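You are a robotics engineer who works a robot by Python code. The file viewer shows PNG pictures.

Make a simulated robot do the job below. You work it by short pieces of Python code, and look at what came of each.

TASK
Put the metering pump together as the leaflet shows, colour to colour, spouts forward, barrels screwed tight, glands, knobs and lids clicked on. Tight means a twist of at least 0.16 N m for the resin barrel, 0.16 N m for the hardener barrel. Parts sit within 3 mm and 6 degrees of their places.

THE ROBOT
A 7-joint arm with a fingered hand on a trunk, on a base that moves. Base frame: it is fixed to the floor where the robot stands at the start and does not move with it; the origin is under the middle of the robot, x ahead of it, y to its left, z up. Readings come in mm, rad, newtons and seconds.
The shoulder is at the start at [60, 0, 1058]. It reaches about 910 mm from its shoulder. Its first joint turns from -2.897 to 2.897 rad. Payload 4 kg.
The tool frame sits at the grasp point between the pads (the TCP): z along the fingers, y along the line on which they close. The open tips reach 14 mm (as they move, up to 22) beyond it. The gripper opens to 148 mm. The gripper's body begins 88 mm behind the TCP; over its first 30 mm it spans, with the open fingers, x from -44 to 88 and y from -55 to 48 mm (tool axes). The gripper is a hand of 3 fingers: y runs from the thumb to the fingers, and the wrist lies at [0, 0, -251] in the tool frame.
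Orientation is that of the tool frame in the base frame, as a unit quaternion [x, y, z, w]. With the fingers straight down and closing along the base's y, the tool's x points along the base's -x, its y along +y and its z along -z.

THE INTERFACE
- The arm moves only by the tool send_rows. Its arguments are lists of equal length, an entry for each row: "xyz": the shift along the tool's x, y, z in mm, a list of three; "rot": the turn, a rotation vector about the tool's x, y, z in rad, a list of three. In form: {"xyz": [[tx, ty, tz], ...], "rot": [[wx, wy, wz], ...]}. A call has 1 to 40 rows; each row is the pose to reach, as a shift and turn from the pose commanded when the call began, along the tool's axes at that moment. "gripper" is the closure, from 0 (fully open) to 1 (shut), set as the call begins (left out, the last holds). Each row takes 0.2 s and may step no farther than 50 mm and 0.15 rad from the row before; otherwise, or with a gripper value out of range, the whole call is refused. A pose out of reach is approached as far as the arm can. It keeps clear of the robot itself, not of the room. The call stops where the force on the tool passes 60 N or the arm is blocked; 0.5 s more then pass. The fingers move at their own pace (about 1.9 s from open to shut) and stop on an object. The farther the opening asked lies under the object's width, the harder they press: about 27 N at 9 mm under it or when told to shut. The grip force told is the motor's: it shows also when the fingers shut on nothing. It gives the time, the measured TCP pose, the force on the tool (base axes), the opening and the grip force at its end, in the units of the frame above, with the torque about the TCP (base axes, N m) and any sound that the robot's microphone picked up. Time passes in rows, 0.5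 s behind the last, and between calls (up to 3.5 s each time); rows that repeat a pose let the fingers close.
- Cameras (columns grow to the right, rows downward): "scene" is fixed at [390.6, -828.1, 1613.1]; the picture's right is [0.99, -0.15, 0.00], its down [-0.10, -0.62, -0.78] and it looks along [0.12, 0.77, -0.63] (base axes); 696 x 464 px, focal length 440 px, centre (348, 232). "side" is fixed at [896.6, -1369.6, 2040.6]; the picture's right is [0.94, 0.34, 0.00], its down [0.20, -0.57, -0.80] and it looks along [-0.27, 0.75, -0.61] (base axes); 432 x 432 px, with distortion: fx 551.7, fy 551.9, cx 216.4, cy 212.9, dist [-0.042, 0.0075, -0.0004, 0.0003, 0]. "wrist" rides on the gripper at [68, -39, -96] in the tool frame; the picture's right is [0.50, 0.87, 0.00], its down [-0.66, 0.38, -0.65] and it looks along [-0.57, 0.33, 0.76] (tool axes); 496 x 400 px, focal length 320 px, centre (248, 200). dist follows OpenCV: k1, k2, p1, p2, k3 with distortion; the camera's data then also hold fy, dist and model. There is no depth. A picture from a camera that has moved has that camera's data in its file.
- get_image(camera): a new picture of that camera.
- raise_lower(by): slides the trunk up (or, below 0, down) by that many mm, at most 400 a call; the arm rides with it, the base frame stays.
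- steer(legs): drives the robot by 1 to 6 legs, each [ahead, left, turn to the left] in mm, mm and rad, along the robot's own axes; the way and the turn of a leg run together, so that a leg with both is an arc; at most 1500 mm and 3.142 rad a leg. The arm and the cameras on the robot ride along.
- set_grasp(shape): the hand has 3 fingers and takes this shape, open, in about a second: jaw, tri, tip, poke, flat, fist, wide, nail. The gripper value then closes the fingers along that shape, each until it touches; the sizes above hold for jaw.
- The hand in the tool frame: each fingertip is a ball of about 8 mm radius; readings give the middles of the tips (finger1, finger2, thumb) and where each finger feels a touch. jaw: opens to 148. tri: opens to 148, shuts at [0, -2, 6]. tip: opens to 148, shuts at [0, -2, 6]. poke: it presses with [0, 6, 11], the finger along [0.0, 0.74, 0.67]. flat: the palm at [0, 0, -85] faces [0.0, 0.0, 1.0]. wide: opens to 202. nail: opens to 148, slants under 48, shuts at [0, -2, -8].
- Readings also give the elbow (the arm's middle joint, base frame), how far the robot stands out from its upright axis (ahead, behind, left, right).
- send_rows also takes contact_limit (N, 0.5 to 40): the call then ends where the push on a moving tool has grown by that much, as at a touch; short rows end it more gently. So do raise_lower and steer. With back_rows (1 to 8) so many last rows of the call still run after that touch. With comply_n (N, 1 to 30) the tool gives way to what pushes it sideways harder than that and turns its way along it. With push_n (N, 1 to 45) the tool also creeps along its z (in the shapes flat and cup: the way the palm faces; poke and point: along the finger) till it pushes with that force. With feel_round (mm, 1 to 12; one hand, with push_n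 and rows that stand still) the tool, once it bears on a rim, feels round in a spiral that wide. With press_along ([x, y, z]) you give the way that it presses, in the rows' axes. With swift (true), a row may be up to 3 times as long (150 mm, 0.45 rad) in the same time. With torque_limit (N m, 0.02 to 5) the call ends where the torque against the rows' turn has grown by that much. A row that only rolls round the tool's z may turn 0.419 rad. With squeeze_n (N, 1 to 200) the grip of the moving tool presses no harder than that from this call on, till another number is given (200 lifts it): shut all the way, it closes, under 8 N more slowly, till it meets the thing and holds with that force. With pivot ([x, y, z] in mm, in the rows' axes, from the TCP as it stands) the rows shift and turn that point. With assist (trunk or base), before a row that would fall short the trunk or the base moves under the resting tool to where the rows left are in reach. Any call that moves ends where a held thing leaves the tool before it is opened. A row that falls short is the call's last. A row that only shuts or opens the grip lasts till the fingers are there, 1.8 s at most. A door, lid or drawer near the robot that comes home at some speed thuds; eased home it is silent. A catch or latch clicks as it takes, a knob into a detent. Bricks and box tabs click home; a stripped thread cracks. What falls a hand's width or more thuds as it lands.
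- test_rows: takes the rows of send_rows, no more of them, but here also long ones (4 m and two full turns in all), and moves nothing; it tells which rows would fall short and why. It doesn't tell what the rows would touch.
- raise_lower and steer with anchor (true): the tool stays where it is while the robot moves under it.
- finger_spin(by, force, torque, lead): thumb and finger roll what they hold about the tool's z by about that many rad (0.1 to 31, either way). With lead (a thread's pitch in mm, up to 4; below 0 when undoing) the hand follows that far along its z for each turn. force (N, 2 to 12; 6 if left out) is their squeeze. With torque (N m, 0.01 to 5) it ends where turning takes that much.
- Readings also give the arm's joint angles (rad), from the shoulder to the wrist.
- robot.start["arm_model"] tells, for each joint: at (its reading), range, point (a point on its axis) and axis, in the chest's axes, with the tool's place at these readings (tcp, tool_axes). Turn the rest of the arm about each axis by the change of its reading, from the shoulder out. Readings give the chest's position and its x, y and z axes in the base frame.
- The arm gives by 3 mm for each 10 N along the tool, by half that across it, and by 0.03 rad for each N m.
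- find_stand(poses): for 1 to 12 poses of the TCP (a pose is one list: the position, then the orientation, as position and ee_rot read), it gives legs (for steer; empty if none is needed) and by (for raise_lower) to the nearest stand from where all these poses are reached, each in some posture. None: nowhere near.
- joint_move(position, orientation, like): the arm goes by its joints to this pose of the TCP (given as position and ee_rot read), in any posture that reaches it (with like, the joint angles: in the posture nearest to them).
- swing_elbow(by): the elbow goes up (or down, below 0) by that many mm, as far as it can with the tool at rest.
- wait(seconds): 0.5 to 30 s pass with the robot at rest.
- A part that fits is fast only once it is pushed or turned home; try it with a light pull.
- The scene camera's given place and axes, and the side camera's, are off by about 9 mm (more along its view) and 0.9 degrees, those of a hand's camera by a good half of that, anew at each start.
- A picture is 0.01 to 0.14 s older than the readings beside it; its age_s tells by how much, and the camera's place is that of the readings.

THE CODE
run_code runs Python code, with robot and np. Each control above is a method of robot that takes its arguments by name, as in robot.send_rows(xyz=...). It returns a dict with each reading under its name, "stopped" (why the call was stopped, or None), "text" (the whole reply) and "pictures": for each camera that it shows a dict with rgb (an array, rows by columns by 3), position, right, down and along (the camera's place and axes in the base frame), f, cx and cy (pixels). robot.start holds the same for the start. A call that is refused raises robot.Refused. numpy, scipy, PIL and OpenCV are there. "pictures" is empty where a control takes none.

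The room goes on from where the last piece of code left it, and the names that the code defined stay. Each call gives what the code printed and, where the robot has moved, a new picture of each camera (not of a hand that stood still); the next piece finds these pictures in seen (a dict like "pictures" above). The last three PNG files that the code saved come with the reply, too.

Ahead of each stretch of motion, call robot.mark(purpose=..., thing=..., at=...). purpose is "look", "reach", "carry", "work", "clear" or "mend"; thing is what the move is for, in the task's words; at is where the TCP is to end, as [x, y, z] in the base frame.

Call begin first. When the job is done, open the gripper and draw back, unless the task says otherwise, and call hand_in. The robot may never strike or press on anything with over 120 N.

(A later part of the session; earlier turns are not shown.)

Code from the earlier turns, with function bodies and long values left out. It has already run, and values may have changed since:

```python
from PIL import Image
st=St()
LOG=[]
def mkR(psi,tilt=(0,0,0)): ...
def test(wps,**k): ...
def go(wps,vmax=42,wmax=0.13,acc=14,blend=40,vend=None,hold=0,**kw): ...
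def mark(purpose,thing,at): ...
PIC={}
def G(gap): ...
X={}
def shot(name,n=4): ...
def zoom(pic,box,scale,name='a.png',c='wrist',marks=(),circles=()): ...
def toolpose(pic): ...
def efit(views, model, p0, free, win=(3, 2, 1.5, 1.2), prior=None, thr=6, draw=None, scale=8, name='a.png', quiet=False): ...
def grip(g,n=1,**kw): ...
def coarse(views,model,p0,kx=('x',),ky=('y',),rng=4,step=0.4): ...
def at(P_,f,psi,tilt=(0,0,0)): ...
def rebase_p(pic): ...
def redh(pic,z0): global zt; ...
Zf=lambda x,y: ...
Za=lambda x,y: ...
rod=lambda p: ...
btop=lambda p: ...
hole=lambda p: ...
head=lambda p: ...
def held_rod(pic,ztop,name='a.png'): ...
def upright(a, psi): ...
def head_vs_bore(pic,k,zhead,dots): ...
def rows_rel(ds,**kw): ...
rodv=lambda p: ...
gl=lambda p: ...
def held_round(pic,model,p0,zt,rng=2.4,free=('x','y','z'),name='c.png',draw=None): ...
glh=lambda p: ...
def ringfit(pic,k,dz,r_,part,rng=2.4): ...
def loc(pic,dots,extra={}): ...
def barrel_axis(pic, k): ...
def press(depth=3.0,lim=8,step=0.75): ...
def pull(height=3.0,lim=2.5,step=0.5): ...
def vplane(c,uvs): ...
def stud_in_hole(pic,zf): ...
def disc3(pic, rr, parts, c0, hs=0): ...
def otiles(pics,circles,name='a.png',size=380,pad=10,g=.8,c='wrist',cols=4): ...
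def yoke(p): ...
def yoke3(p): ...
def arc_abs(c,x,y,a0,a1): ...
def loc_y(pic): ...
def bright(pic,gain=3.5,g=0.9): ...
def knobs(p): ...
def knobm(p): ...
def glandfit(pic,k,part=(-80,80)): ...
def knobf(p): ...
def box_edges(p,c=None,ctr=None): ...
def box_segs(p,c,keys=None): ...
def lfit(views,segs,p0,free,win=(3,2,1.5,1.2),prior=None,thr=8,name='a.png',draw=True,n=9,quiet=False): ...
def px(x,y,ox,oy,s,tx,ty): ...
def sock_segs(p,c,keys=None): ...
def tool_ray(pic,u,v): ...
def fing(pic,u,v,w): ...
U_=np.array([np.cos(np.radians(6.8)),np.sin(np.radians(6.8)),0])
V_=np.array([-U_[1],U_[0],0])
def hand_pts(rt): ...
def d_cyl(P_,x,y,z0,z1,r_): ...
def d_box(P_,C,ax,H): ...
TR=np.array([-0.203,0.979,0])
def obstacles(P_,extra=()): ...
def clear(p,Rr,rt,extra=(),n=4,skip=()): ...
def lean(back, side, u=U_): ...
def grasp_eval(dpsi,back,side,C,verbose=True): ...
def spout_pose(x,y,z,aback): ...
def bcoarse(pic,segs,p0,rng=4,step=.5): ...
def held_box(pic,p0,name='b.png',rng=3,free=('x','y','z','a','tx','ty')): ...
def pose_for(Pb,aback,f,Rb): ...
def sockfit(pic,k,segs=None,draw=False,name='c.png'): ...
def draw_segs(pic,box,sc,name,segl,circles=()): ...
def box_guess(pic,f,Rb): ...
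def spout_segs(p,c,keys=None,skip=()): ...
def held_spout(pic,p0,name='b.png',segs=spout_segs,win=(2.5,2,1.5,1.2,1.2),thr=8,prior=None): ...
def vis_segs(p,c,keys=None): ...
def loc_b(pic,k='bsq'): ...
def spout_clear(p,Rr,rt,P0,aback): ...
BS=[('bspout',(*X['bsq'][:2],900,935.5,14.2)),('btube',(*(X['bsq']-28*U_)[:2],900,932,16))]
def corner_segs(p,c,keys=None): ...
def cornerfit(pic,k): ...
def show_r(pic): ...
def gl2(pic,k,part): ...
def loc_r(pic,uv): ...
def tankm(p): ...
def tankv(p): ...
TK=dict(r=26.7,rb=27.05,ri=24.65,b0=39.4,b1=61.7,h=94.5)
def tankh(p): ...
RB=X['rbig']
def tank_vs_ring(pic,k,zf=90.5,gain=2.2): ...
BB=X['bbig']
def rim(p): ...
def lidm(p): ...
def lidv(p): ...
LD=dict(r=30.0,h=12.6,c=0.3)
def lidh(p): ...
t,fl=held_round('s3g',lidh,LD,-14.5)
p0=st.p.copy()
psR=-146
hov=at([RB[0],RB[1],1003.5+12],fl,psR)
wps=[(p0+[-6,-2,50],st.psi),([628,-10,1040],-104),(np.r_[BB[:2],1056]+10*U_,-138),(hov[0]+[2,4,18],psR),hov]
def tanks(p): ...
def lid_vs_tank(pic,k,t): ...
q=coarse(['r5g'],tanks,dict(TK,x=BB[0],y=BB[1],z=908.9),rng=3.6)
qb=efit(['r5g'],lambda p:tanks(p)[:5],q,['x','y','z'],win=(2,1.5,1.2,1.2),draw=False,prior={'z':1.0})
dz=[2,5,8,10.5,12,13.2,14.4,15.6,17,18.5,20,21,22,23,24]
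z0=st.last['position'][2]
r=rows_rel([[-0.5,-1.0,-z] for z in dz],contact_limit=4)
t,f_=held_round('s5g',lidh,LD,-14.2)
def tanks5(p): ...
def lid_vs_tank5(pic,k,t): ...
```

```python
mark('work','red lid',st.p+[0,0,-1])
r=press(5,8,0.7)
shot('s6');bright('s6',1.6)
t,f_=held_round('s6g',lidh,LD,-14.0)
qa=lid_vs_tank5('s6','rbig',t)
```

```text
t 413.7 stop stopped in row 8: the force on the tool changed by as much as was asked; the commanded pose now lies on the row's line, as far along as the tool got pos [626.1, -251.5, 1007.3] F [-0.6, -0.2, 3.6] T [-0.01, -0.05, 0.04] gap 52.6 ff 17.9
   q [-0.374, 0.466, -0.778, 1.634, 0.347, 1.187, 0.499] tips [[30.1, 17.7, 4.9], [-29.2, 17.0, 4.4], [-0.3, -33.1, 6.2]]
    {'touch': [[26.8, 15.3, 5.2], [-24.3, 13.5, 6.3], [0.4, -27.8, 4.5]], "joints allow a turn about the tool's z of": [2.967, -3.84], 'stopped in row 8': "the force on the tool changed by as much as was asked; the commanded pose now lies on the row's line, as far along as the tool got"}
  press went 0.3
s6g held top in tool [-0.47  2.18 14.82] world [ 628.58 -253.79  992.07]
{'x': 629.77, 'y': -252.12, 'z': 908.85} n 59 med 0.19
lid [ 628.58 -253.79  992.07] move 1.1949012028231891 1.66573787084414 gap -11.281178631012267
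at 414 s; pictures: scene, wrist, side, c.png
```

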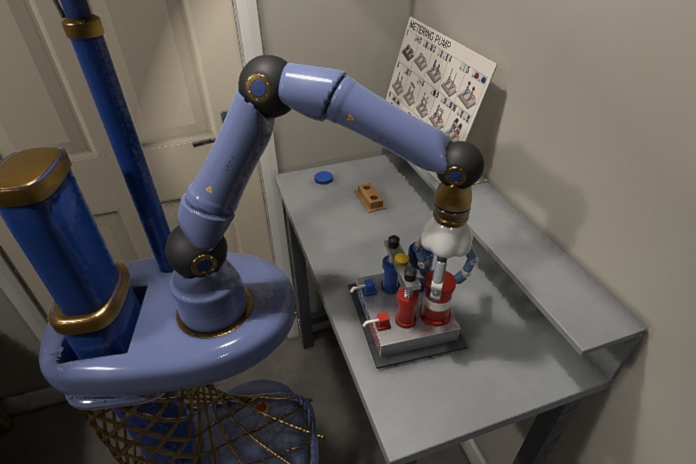

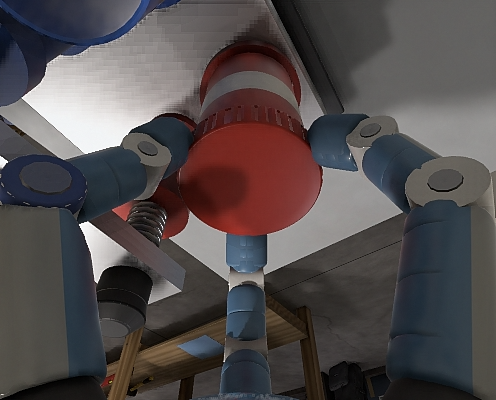

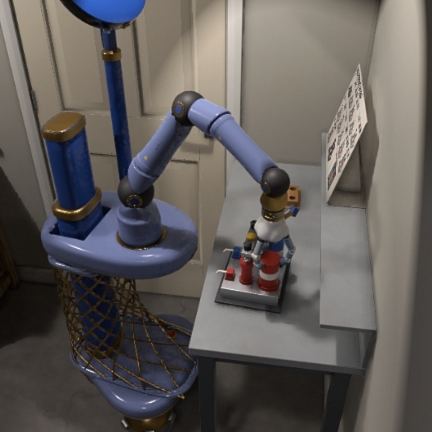

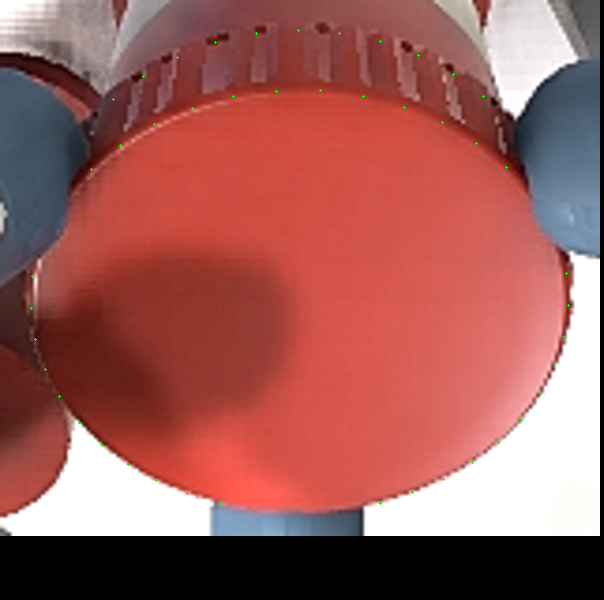

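```python
print([l.get('heard') for l in LOG[-6:]])
z0=st.last['position'][2]
r=rows_rel([[0.2,0.4,-0.9*(i+1)] for i in range(9)],contact_limit=15,squeeze_n=27)
print('went',z0-r['position'][2]);print(r['text'][:420])
shot('s7');bright('s7',1.6)
t,f_=held_round('s7g',lidh,LD,-14.0)
qa=lid_vs_tank5('s7','rbig',t)
```

```text
[None, None, None, None, None, None]
t 415.9 stop None pos [627.7, -251.1, 1004.4] F [1.0, -1.7, 16.2] T [-0.07, -0.03, -0.04] gap 53.7 ff 25.7
   q [-0.375, 0.468, -0.777, 1.641, 0.347, 1.175, 0.499] tips [[30.1, 17.7, 4.9], [-29.6, 17.7, 5.3], [0.1, -32.0, 4.3]]
    {'touch': [[26.8, 16.6, 4.5], [-25.7, 15.4, 4.7], [0.5, -28.2, 5.7]], "joints allow a turn about the tool's z of": [2.967, -3.84], 'heard': 'snap'}
went 2.8999999999999773
time_s: 415.9
position: [627.7, -251.1, 1004.4]
ee_rot: [0.957, 0.291, 0.0, 0.002]
ft_force: [1.0, -1.7, 16.2]
torque: [-0.07, -0.03, -0.04]
finger_gap: 53.7
finger_force: 25.7
shape: jaw
fingertips: [[30.1, 17.7, 4.9], [-29.6, 17.7, 5.3], [0.1, -32.0, 4.3]]
touch: [[26.8, 16.6, 4.5], [-25.7, 15.4, 4.7], [0.5, -28.2, 5.7]]
joint angles: [-0.375, 0.468, -0.777, 1.641, 0.347, 1.175, 0.499]
elbow: [344.8, -118.5, 1347.7
s7g held top in tool [-0.29  2.74 13.26] world [ 628.5  -253.27  991.96]
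{'x': 629.14, 'y': -251.65, 'z': 908.9} n 63 med 0.3
lid [ 628.5  -253.27  991.96] move 0.6482882642837922 1.6151949629171156 gap -11.440562604521347
at 416 s; pictures: scene, wrist, side, c.png
```

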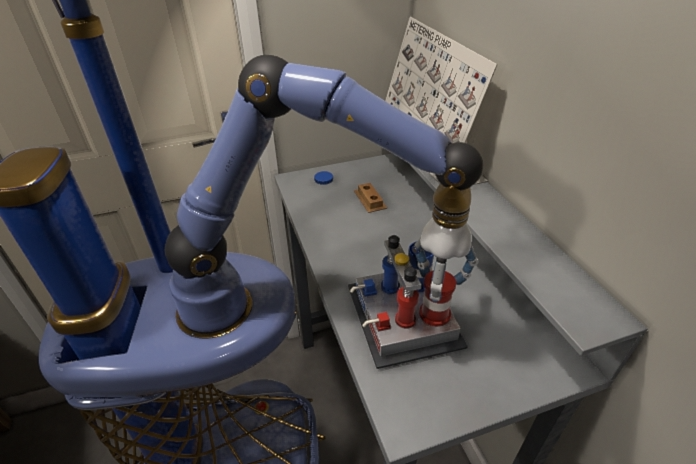

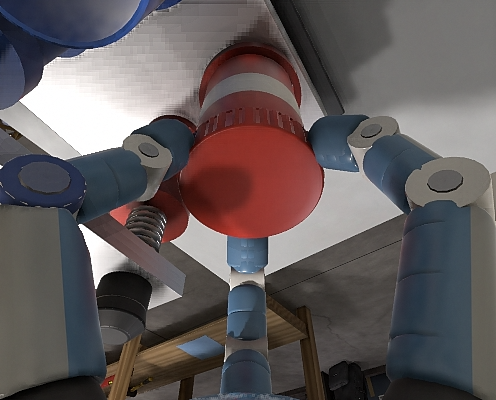

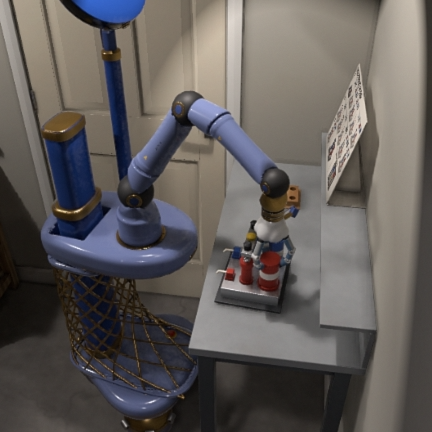

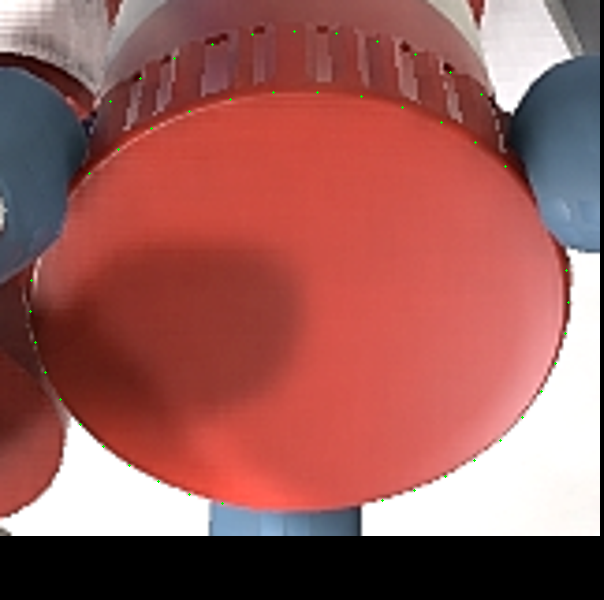

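```python
r=rows_rel([[0,0,z] for z in (2,4,5.5,6.5,7.5,8.3)])
shot('s8');bright('s8',1.6)
im=np.concatenate([PIC['s7g']['wrist']['rgb'][30:160,175:325],PIC['s8g']['wrist']['rgb'][30:160,175:325]],1)
Image.fromarray(im).resize((im.shape[1]*5,im.shape[0]*5),Image.BICUBIC).save('b.png')
```

```text
t 417.2 stop None pos [627.0, -251.9, 1006.1] F [0.1, -2.0, -0.2] T [-0.11, -0.02, 0.01] gap 53.7 ff 26.2
   q [-0.372, 0.468, -0.775, 1.634, 0.346, 1.185, 0.501] tips [[30.2, 18.5, 5.1], [-28.6, 17.0, 5.0], [0.1, -32.0, 4.3]]
    {'touch': [[27.3, 15.4, 5.3], [-25.3, 14.1, 5.0], [-0.3, -27.7, 3.8]], "joints allow a turn about the tool's z of": [2.967, -3.84]}
at 417 s; pictures: scene, wrist, side, b.png
```

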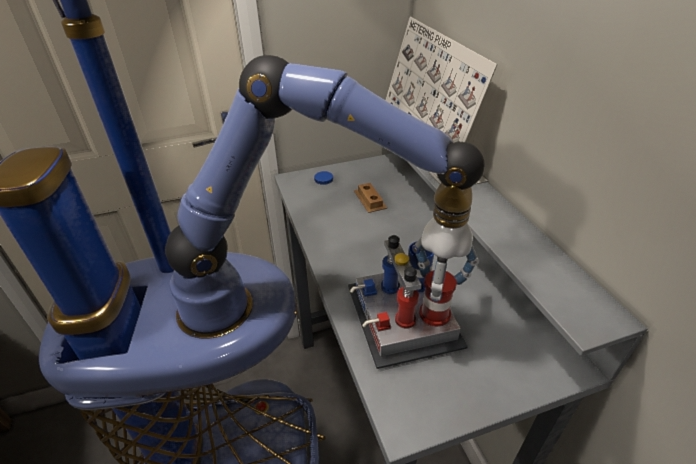

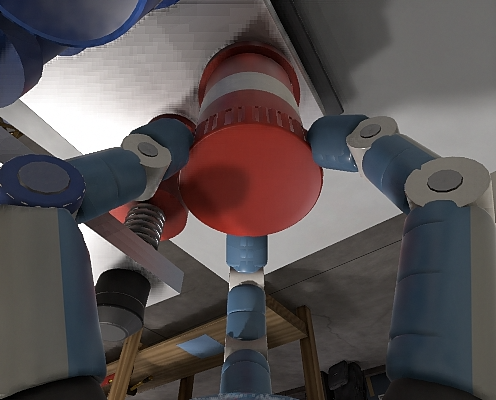

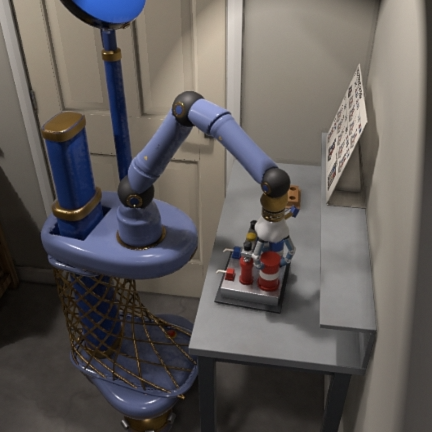

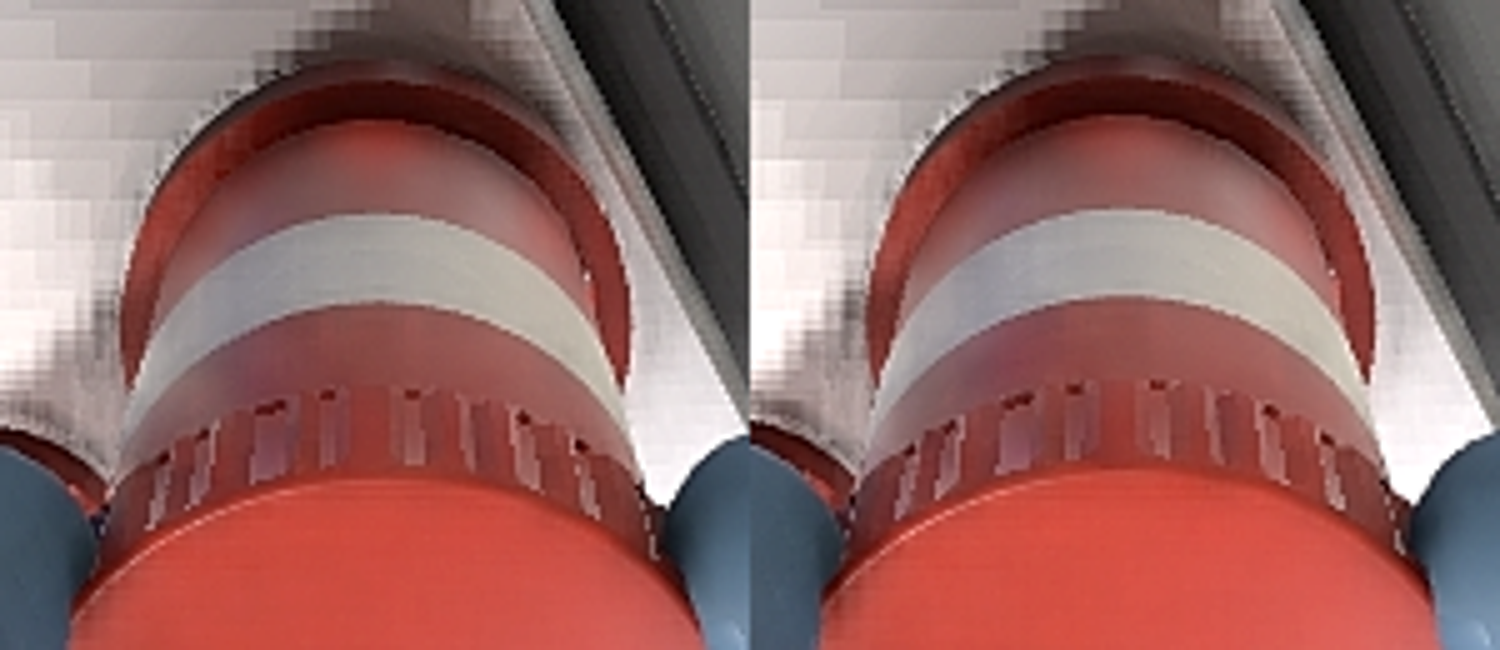

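```python
z0=st.last['position'][2]
r=rows_rel([[0,-0.4,z] for z in (0.7,1.4,2.1,2.8,3.3)],contact_limit=3.5);print('rose',r['position'][2]-z0)
shot('s9');bright('s9',1.6)
im=np.concatenate([PIC['s8g']['wrist']['rgb'][30:160,175:325],PIC['s9g']['wrist']['rgb'][30:160,175:325]],1)
Image.fromarray(im).resize((im.shape[1]*5,im.shape[0]*5),Image.BICUBIC).save('b.png')
```

```text
t 418.4 stop None pos [627.7, -251.6, 1009.9] F [0.2, -0.3, -0.8] T [-0.1, 0.02, -0.01] gap 53.7 ff 26.0
   q [-0.372, 0.464, -0.777, 1.627, 0.342, 1.194, 0.503] tips [[30.2, 18.5, 5.1], [-28.6, 17.0, 5.0], [0.1, -32.0, 4.3]]
    {'touch': [[27.1, 14.5, 5.2], [-24.7, 14.1, 5.1], [-0.1, -26.9, 3.9]], "joints allow a turn about the tool's z of": [2.967, -3.84]}
rose 3.7999999999999545
at 418 s; pictures: scene, wrist, side, b.png
```

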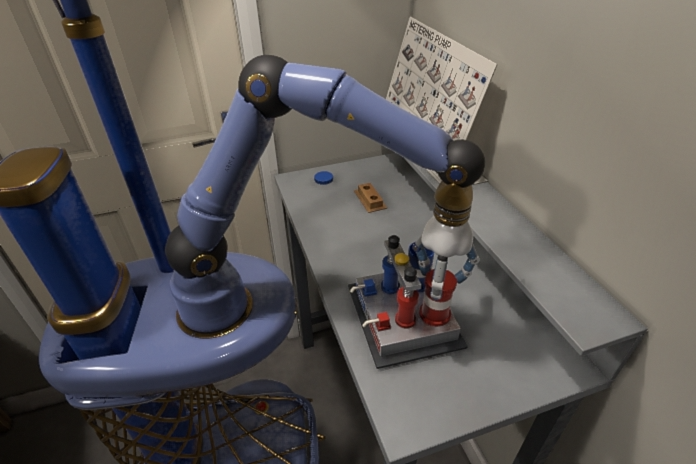

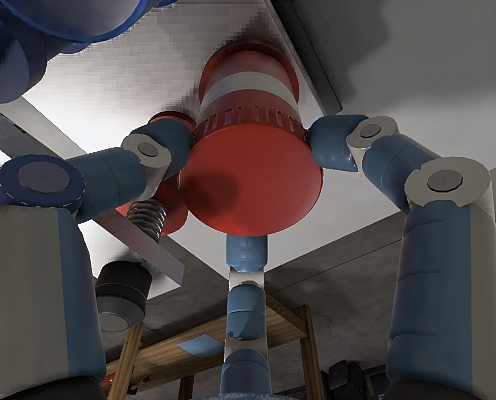

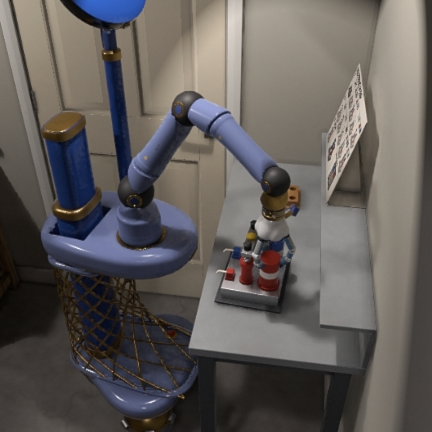

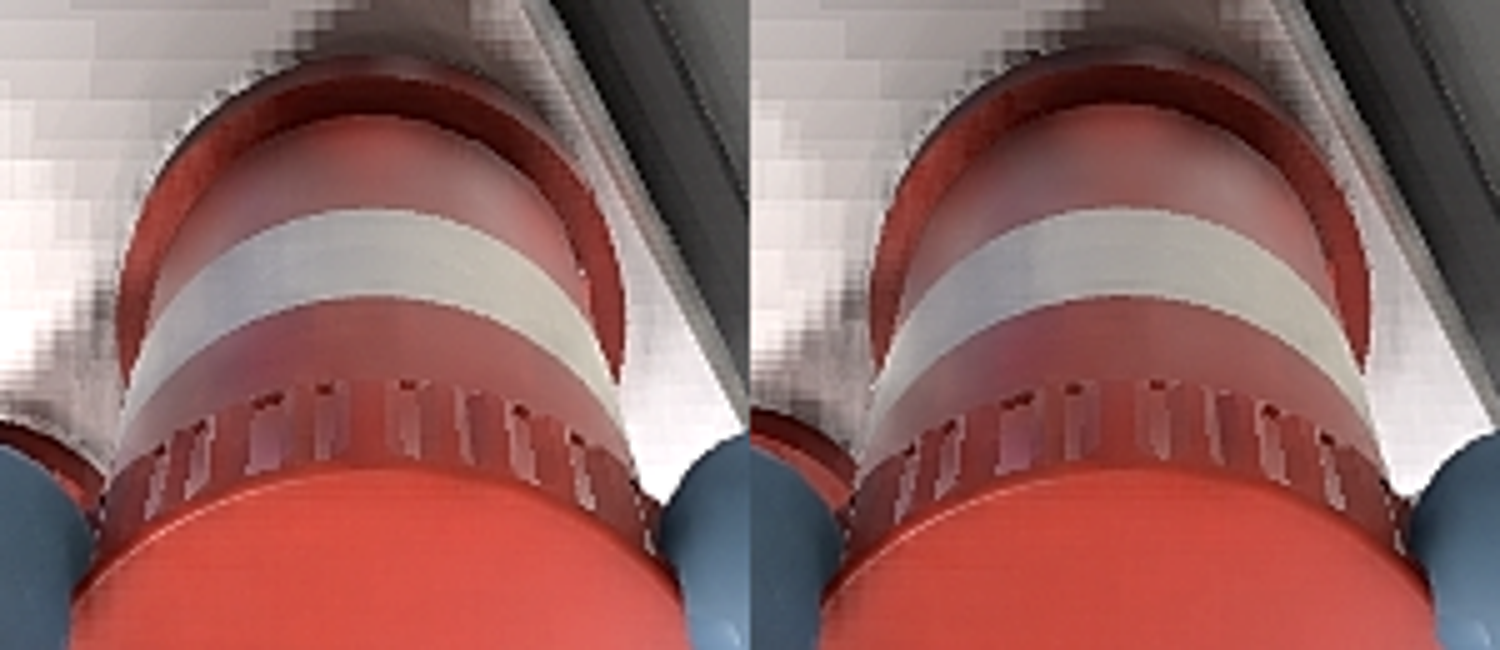

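```python
r=press(6,4,0.8)
mark('clear','red lid',st.p+[0,0,30])
r=grip(G(74))
shot('s10');bright('s10',1.6)
t,f_=held_round('s10g',lidh,LD,-13.5)
qa=lid_vs_tank5('s10','rbig',t)
BL=np.array([445.5,371.5]);psL=-160;p0=st.p.copy()
OB=BS+[('rtank',(*RB[:2],908,1006,30)),('btank',(*BB[:2],908,1004,27)),('rack',(586,205,860,895,32)),('rack2',(572,270,860,895,32))]
st.tilt=np.zeros(3);st.R=mkR(st.psi,st.tilt)
wps=[(p0+[0,0,42],st.psi),(p0+[4,75,72],st.psi),([BL[0]+12,BL[1]-50,985],psL),([BL[0],BL[1],905],psL)]
out=test(wps,vend=6,acc=12,blend=[20,50,55])
for o in out:
    H,lab=hand_pts(45);W=mkR(o[3],o[4:]).apply(H[:,:3])+o[:3]
    print(o[:4].round(0),clear(o[:3],mkR(o[3],o[4:]),45,OB,n=1),'wall',round(float((366-W@TR-H[:,3]).min())))
```

```text
t 420.3 stop None pos [627.4, -252.3, 1005.1] F [2.0, -1.0, 2.0] T [-0.14, -0.01, -0.01] gap 53.7 ff 25.9
   q [-0.374, 0.464, -0.775, 1.641, 0.344, 1.178, 0.501] tips [[30.8, 17.3, 4.6], [-28.6, 17.0, 5.0], [0.1, -32.0, 4.3]]
    {'touch': [[27.5, 14.7, 5.6], [-25.9, 14.3, 4.2], [0.0, -28.2, 3.4]], "joints allow a turn about the tool's z of": [2.967, -3.84]}
  press went 4.8
t 421.5 stop None pos [627.3, -251.3, 1003.4] F [-0.1, -0.1, 0.1] T [-0.01, 0.01, 0.0] gap 74.6 ff 0.0
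   q [-0.37, 0.468, -0.771, 1.642, 0.347, 1.178, 0.497] tips [[39.7, 23.1, 6.2], [-38.8, 22.2, 5.4], [-0.2, -45.6, 5.5]]
    {'mean force': [0.23, -0.7, 1.71], "joints allow a turn about the tool's z of": [2.967, -3.84]}
s10g held top in tool [-0.37  3.03 11.97] world [ 628.28 -252.47  991.63]
{'x': 629.16, 'y': -250.58, 'z': 909.02} n 64 med 0.19
lid [ 628.28 -252.47  991.63] move 0.8837718709144156 1.8986606408012108 gap -11.883931156228073
22 every row is in reach
fingertips at the last pose, as now bent (base frame): [[493.0, 365.0, 900.0], [418.0, 339.0, 900.0], [432.0, 415.0, 901.0]]
[ 626. -252. 1016. -146.] [(5.2, 'rtank', 'f1')] wall 654
[ 626. -249. 1039. -146.] [(11.4, 'button', 'th')] wall 652
[ 628. -223. 1058. -146.] [(21.1, 'rknob', 'f2')] wall 626
[ 627. -184. 1069. -146.] [(30.8, 'rknob', 'f2')] wall 589
[ 619. -145. 1070. -147.] [(30.3, 'button', 'f2')] wall 550
[ 606. -108. 1064. -148.] [(14.5, 'bknob', 'f2')] wall 511
[ 593.  -70. 1057. -149.] [(24.6, 'bknob', 'f2')] wall 473
[ 581.  -33. 1050. -150.] [(56.6, 'yoke', 'f2')] wall 435
[ 568.    4. 1043. -151.] [(90.5, 'shelf', 'f1')] wall 397
[ 555.   42. 1036. -152.] [(92.2, 'shelf', 'f1')] wall 359
[ 542.   79. 1030. -153.] [(94.7, 'shelf', 'f1')] wall 321
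[ 529.  116. 1023. -154.] [(97.9, 'shelf', 'f1')] wall 283
[ 516.  154. 1016. -155.] [(101.6, 'shelf', 'f1')] wall 245
[ 503.  191. 1009. -156.] [(101.5, 'rack', 'f1')] wall 207
[ 490.  228. 1002. -157.] [(96.5, 'rack', 'f1')] wall 168
[ 477.  266.  995. -158.] [(89.3, 'rack2', 'f1')] wall 128
[ 465.  302.  984. -159.] [(83.2, 'rack2', 'f1')] wall 90
[ 456.  332.  963. -160.] [(77.4, 'rack2', 'f1')] wall 59
[ 451.  350.  940. -160.] [(66.7, 'bench', 'f1')] wall 40
[ 448.  361.  921. -160.] [(48.4, 'bench', 'f1')] wall 29
[ 446.  368.  910. -160.] [(36.8, 'bench', 'f1')] wall 21
[ 446.  371.  905. -160.] [(32.0, 'bench', 'f1')] wall 18
at 421 s; pictures: scene, wrist, side, c.png
```

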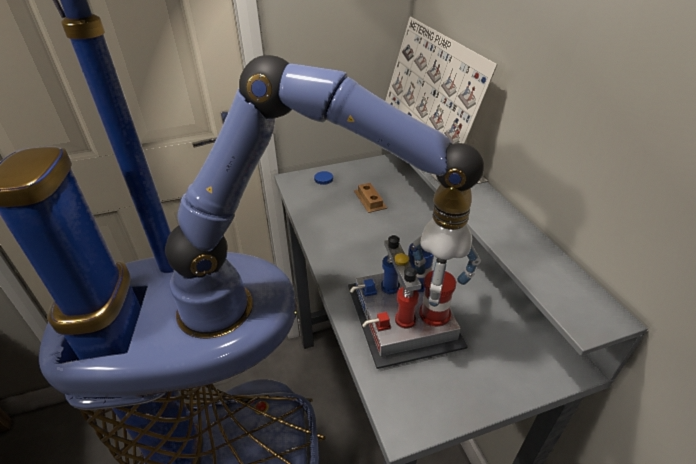

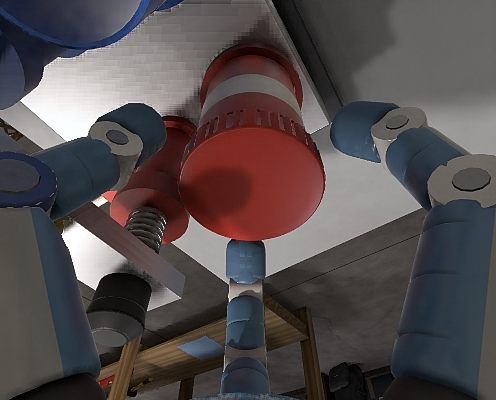

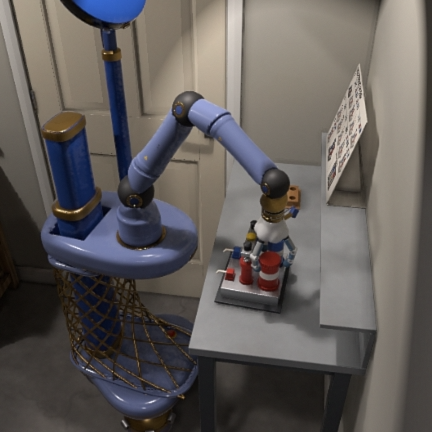

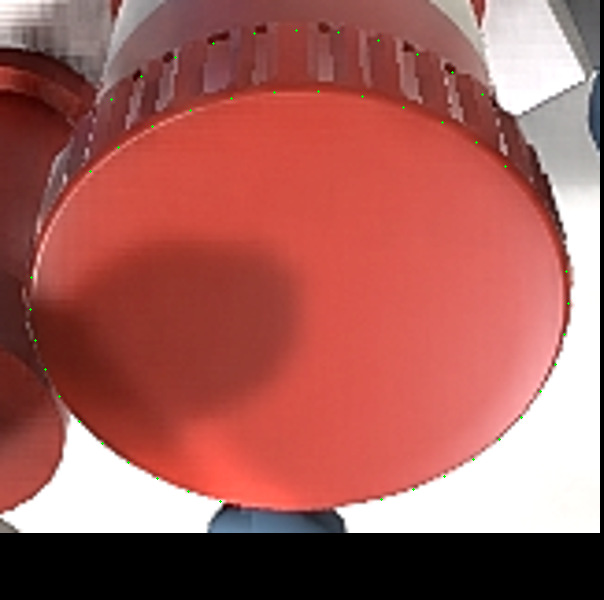

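```python
psL=-172
mark('reach','blue lid',[BL[0],BL[1],875.8])
wps=[(p0+[0,0,42],st.psi),(p0+[6,85,80],st.psi),([BL[0]+12,BL[1]-50,985],psL),([BL[0],BL[1]-1,905],psL)]
out=test(wps,vend=6,acc=12,blend=[20,50,55])
cl=[clear(o[:3],mkR(o[3],o[4:]),45,OB,n=1)[0] for o in out];print(sorted(cl)[:4])
r=go(wps,vend=6,acc=12,blend=[20,50,55])
shot('t1');bright('t1',2.0)
q=coarse(['t1g'],lidm,dict(x=BL[0],y=BL[1],z=860.3,h=12.6,r=29.9,c=0.3),rng=6,step=.6)
ql=efit(['t1g'],lidm,q,['x','y','z'],win=(2.5,2,1.5,1.2),name='a.png',prior={'z':1.0});print(toolpose('t1')[0])
```

```text
22 every row is in reach
fingertips at the last pose, as now bent (base frame): [[490.0, 354.0, 900.0], [412.0, 344.0, 900.0], [441.0, 416.0, 901.0]]
[(5.2, 'rtank', 'f1'), (11.5, 'button', 'th'), (22.0, 'rknob', 'f2'), (23.3, 'bknob', 'f2')]
t 426.2 stop None pos [447.8, 373.2, 905.6] F [0.0, 0.9, 0.0] T [-0.03, 0.03, 0.04] gap 74.8 ff 0.0
   q [-1.346, 0.935, -0.522, 1.072, 0.44, 1.236, 2.299] tips [[38.8, 22.7, 5.8], [-38.8, 22.2, 5.4], [-0.2, -45.6, 5.5]]
    {"joints allow a turn about the tool's z of": [0.873, -5.934]}
{'x': 451.48, 'y': 367.38, 'z': 860.49} n 51 med 0.28
[448.61 371.67 906.55]
at 426 s; pictures: scene, wrist, side, a.png
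```

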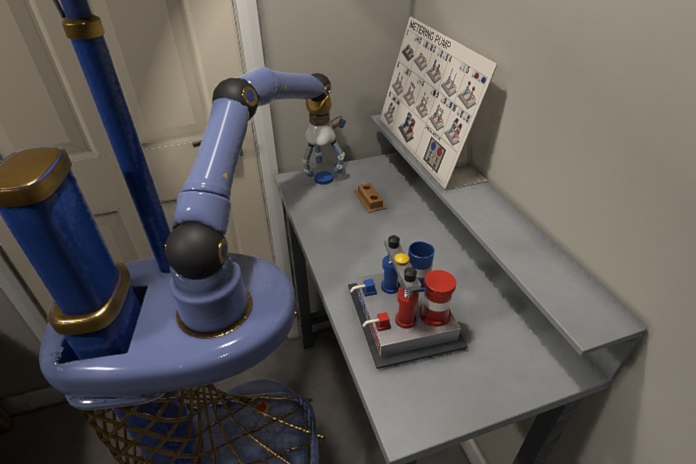

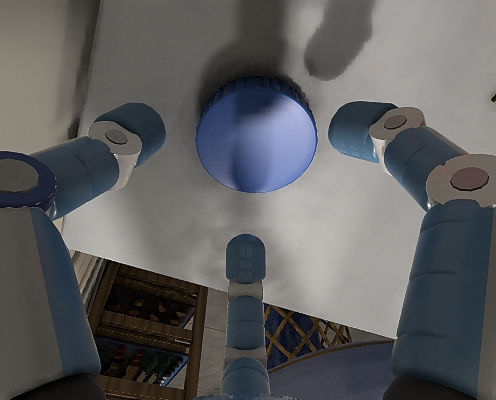

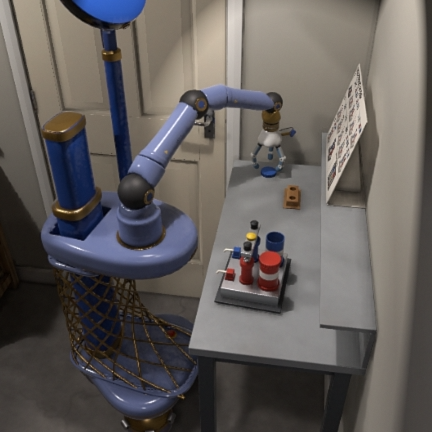

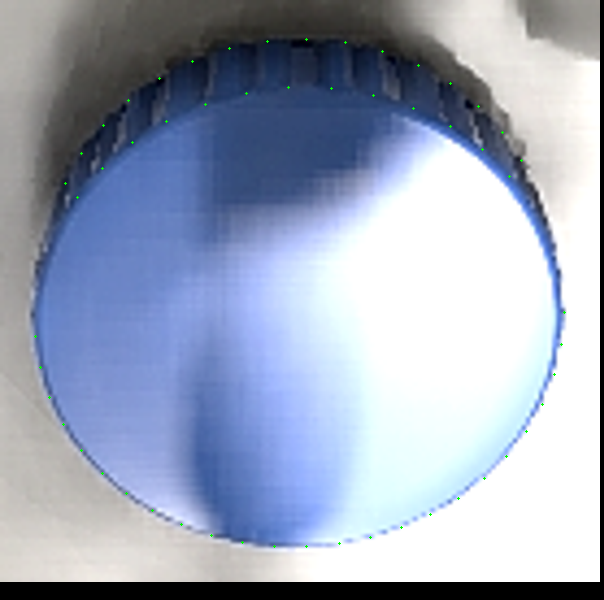

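```python
rebase_p('t1')
r=go([([ql['x'],ql['y'],890],),([ql['x'],ql['y'],876.2],)],acc=6,vend=2.5,blend=8)
r=grip(G(45),squeeze_n=20)
shot('t2');bright('t2',1.6)
t,fl=held_round('t2g',lidh,LD,-14.5)
rebase_p('t2'); st.p=(st.p+np.array(st.last['position']))/2
p0=st.p.copy();psB=-141
hov=at([BB[0],BB[1],1003.5+12],fl,psB)
wps=[(p0+[2,-6,70],st.psi),(np.r_[BB[:2],1050]+110*V_+6*U_,psB),(hov[0]+[1,3,16],psB),hov]
out=test(wps,vend=4,blend=[40,60,12])
for o in out: print(o[:4].round(0),clear(o[:3],mkR(o[3],o[4:]),34.5,OB,n=1))
```

```text
t 427.5 stop None pos [450.9, 368.1, 875.7] F [-0.9, 0.1, -0.1] T [-0.04, -0.04, -0.02] gap 74.8 ff 0.0
   q [-1.339, 0.962, -0.506, 1.119, 0.45, 1.162, 2.278] tips [[38.8, 22.7, 5.8], [-38.8, 22.2, 5.4], [-0.2, -45.6, 5.5]]
    {"joints allow a turn about the tool's z of": [0.873, -5.934]}
t 428.5 stop None pos [451.0, 368.0, 876.0] F [0.5, 0.3, -0.4] T [-0.02, -0.02, 0.0] gap 55.2 ff 20.1
   q [-1.339, 0.962, -0.506, 1.121, 0.45, 1.162, 2.278] tips [[30.0, 16.4, 5.0], [-29.5, 17.2, 5.7], [0.6, -33.7, 5.4]]
    {'mean force': [-0.12, -0.06, -0.04], 'touch': [[26.5, 13.8, 4.6], [-24.0, 14.3, 5.3], [-0.7, -29.1, 3.9]], "joints allow a turn about the tool's z of": [0.873, -5.934]}
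t2g held top in tool [-0.79  0.48 14.33] world [452.03 367.09 860.76]
19 every row is in reach
fingertips at the last pose, as now bent (base frame): [[649.0, -152.0, 1023.0], [603.0, -189.0, 1023.0], [594.0, -131.0, 1024.0]]
[ 452.  367.  889. -172.] [(15.8, 'bench', 'f1')]
[ 453.  364.  915. -172.] [(42.1, 'bench', 'f1')]
[ 461.  343.  947. -171.] [(71.8, 'rack2', 'f1')]
[ 474.  308.  959. -168.] [(62.6, 'rack2', 'f1')]
[ 488.  272.  968. -165.] [(63.0, 'rack2', 'f1')]
[ 502.  236.  978. -162.] [(73.1, 'rack2', 'f1')]
[ 516.  200.  987. -160.] [(79.2, 'rack', 'f1')]
[ 530.  163.  996. -157.] [(90.0, 'rack', 'f1')]
[ 544.  127. 1005. -154.] [(87.2, 'shelf', 'f1')]
[ 558.   91. 1015. -151.] [(82.7, 'shelf', 'f1')]
[ 571.   55. 1024. -149.] [(78.7, 'shelf', 'f1')]
[ 585.   19. 1033. -146.] [(76.1, 'shelf', 'f1')]
[ 598.  -18. 1042. -143.] [(72.8, 'yoke', 'f2')]
[ 608.  -56. 1047. -142.] [(44.5, 'yoke', 'f2')]
[ 614.  -95. 1048. -141.] [(26.4, 'bknob', 'f2')]
[ 617. -127. 1047. -141.] [(24.2, 'bknob', 'f2')]
[ 619. -149. 1044. -141.] [(21.4, 'button', 'f2')]
[ 618. -155. 1034. -141.] [(16.7, 'button', 'f2')]
[ 618. -156. 1030. -141.] [(13.8, 'btank', 'f2')]
at 429 s; pictures: scene, wrist, side, c.png
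```

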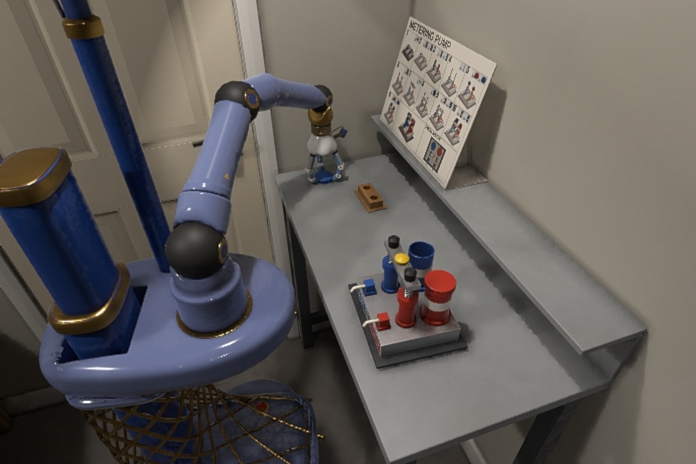

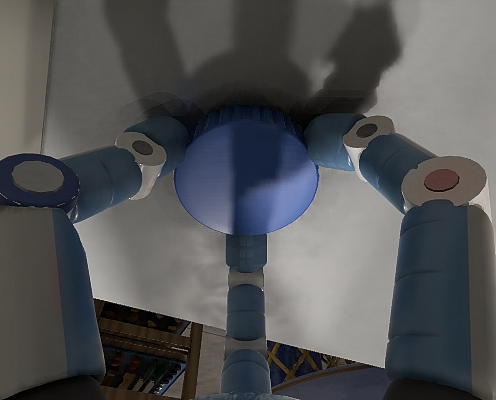

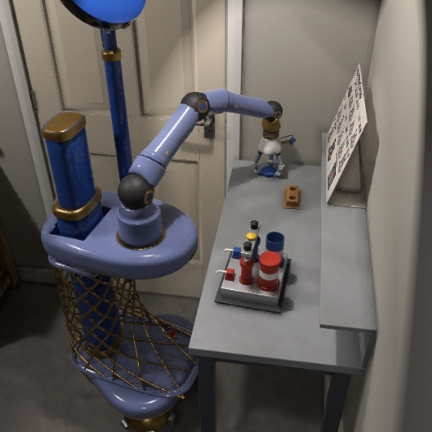

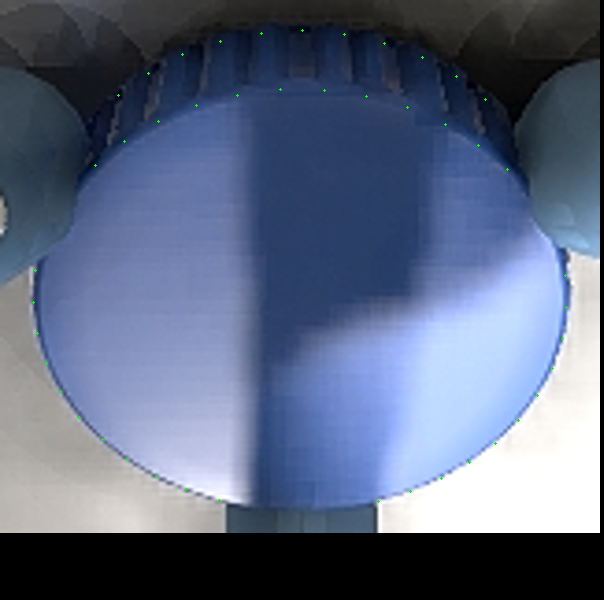

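```python
mark('carry','blue lid',hov[0]-[0,0,22])
r=go(wps,vend=4,blend=[40,60,12])
shot('t3');bright('t3',1.6)
t,f_=held_round('t3g',lidh,LD,-14.3)
qa=lid_vs_tank('t3','bbig',t)
zoom('t3g',(160,20,340,250),5,'a.png')
```

```text
t 432.8 stop None pos [617.2, -158.2, 1026.8] F [0.3, 0.0, 0.0] T [0.0, 0.0, 0.0] gap 55.7 ff 20.3
   q [-0.555, 0.361, -0.705, 1.679, 0.246, 1.199, 0.688] tips [[30.0, 16.4, 5.0], [-30.1, 16.0, 5.2], [0.6, -33.7, 5.4]]
    {'touch': [[26.1, 14.1, 4.1], [-26.6, 13.9, 4.9], [0.2, -29.7, 4.3]], "joints allow a turn about the tool's z of": [2.967, -3.84]}
t3g held top in tool [-1.38  0.64 14.58] world [ 616.15 -157.5  1011.71]
{'x': 617.95, 'y': -154.78, 'z': 908.79} n 69 med 0.16
lid [ 616.15 -157.5  1011.71] move 1.8057184582976333 2.720794392844425 gap 8.423570908241913
at 433 s; pictures: scene, wrist, side, c.png, b.png, a.png
```

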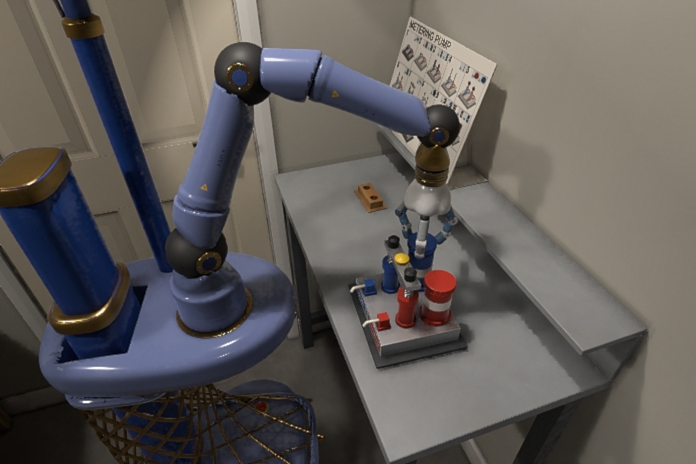

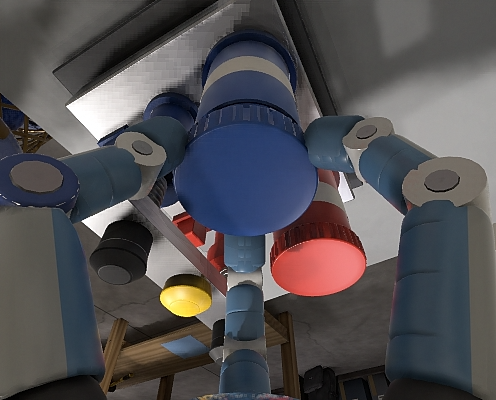

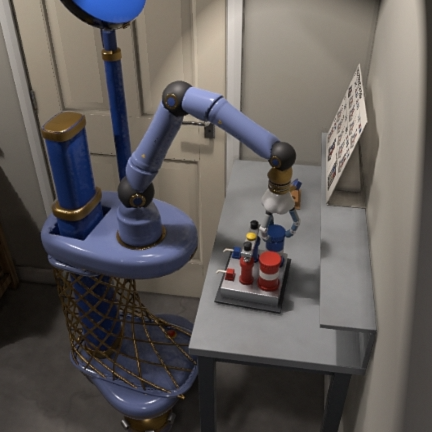

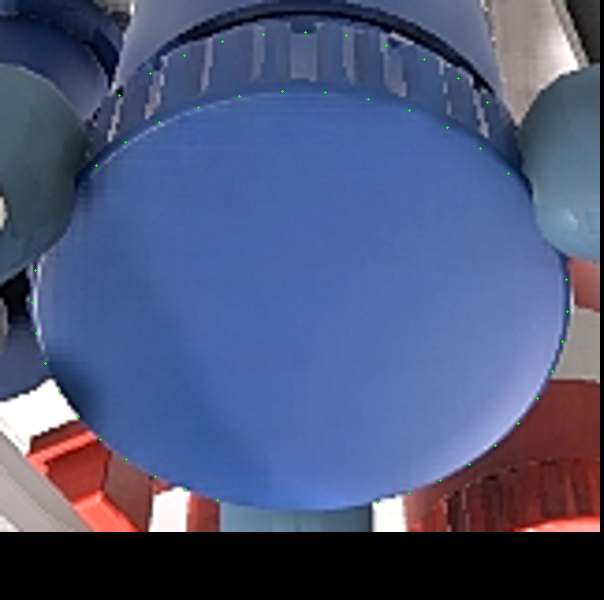

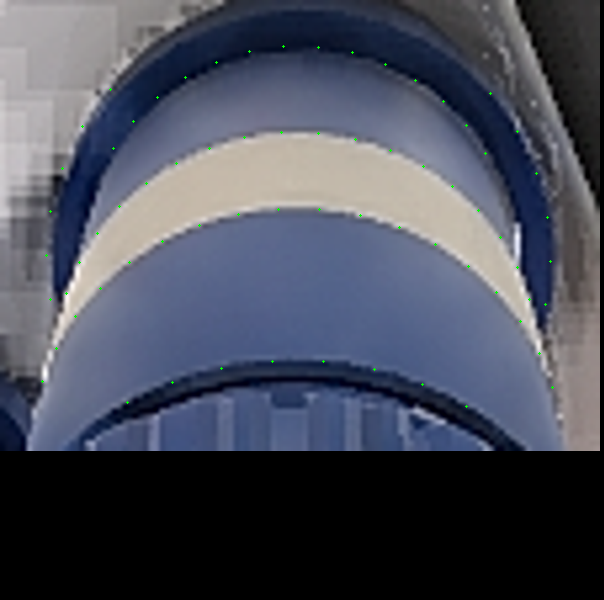

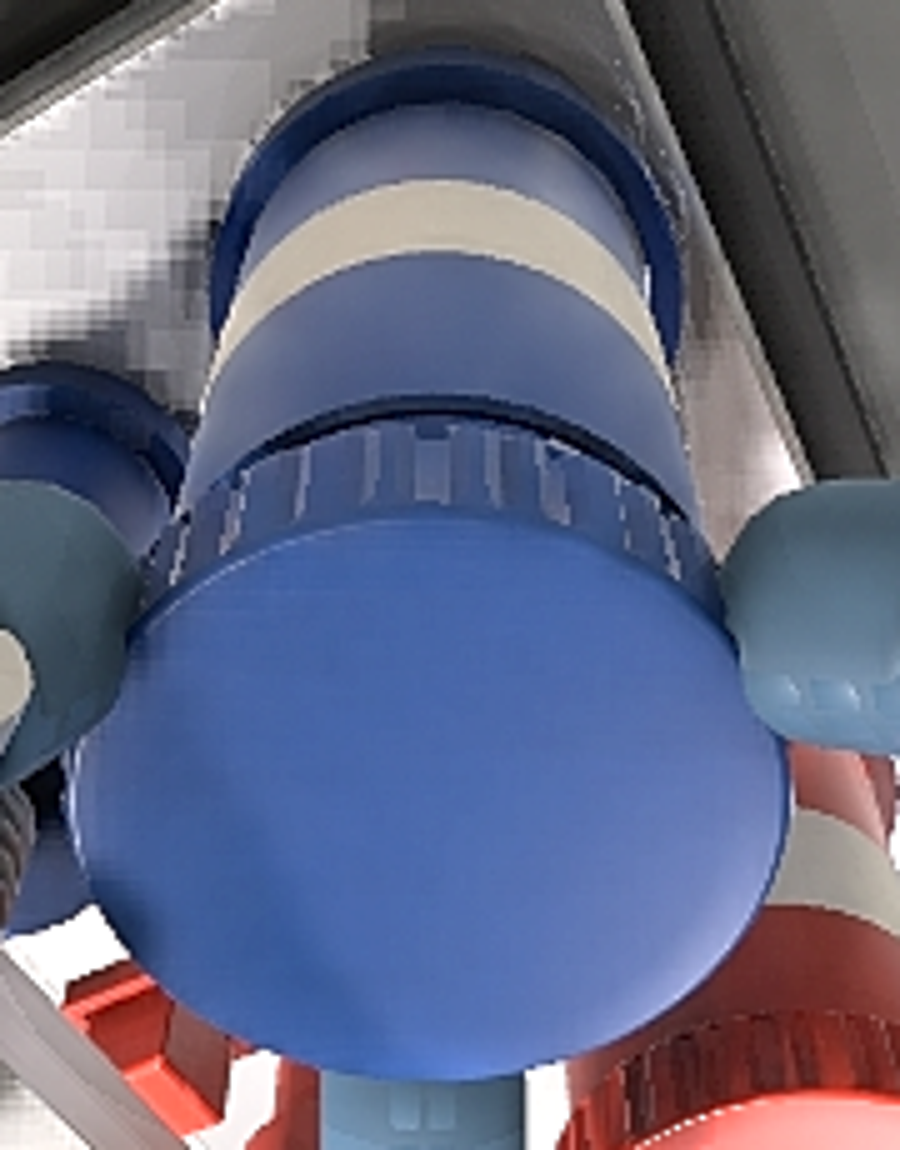

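```python
dz=[1,3.5,6,8,9.2,10.4,11.6,13,14.5,16,17.5,18.5,19.5,20.5,21.5]
z0=st.last['position'][2]
r=rows_rel([[1.35,1.75,-z] for z in dz],contact_limit=4.5)
print('went',z0-r['position'][2])
shot('t4');bright('t4',1.6)
zoom('t4g',(160,20,340,250),5,'a.png')
t,f_=held_round('t4g',lidh,LD,-14.2)
qa=lid_vs_tank5('t4','bbig',t)
```

```text
t 435.5 stop stopped in row 11: the force on the tool changed by as much as was asked; the commanded pose now lies on the row's line, as far along as the tool got pos [618.2, -154.3, 1015.6] F [-0.1, -0.2, 2.3] T [-0.03, -0.08, -0.01] gap 55.8 ff 20.1
   q [-0.553, 0.375, -0.696, 1.696, 0.255, 1.168, 0.686] tips [[30.2, 16.0, 4.4], [-28.4, 15.7, 5.0], [0.1, -34.9, 5.6]]
    {'touch': [[27.0, 12.6, 4.2], [-24.7, 13.1, 4.8], [0.5, -30.5, 4.2]], "joints allow a turn about the tool's z of": [2.967, -3.84], 'stopped in row 11': "the force on the tool changed by as much as was asked; the commanded pose now lies on the row's line, as far along as the tool got"}
went 11.199999999999932
t4g held top in tool [-0.05 -0.23 12.91] world [ 618.54 -155.43 1003.07]
{'x': 618.56, 'y': -156.69, 'z': 908.85} n 64 med 0.26
lid [ 618.54 -155.43 1003.07] move 0.01910000861835215 -1.2561608451682957 gap -0.28265526884661085
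at 435 s; pictures: scene, wrist, side, a.png, c.png
```

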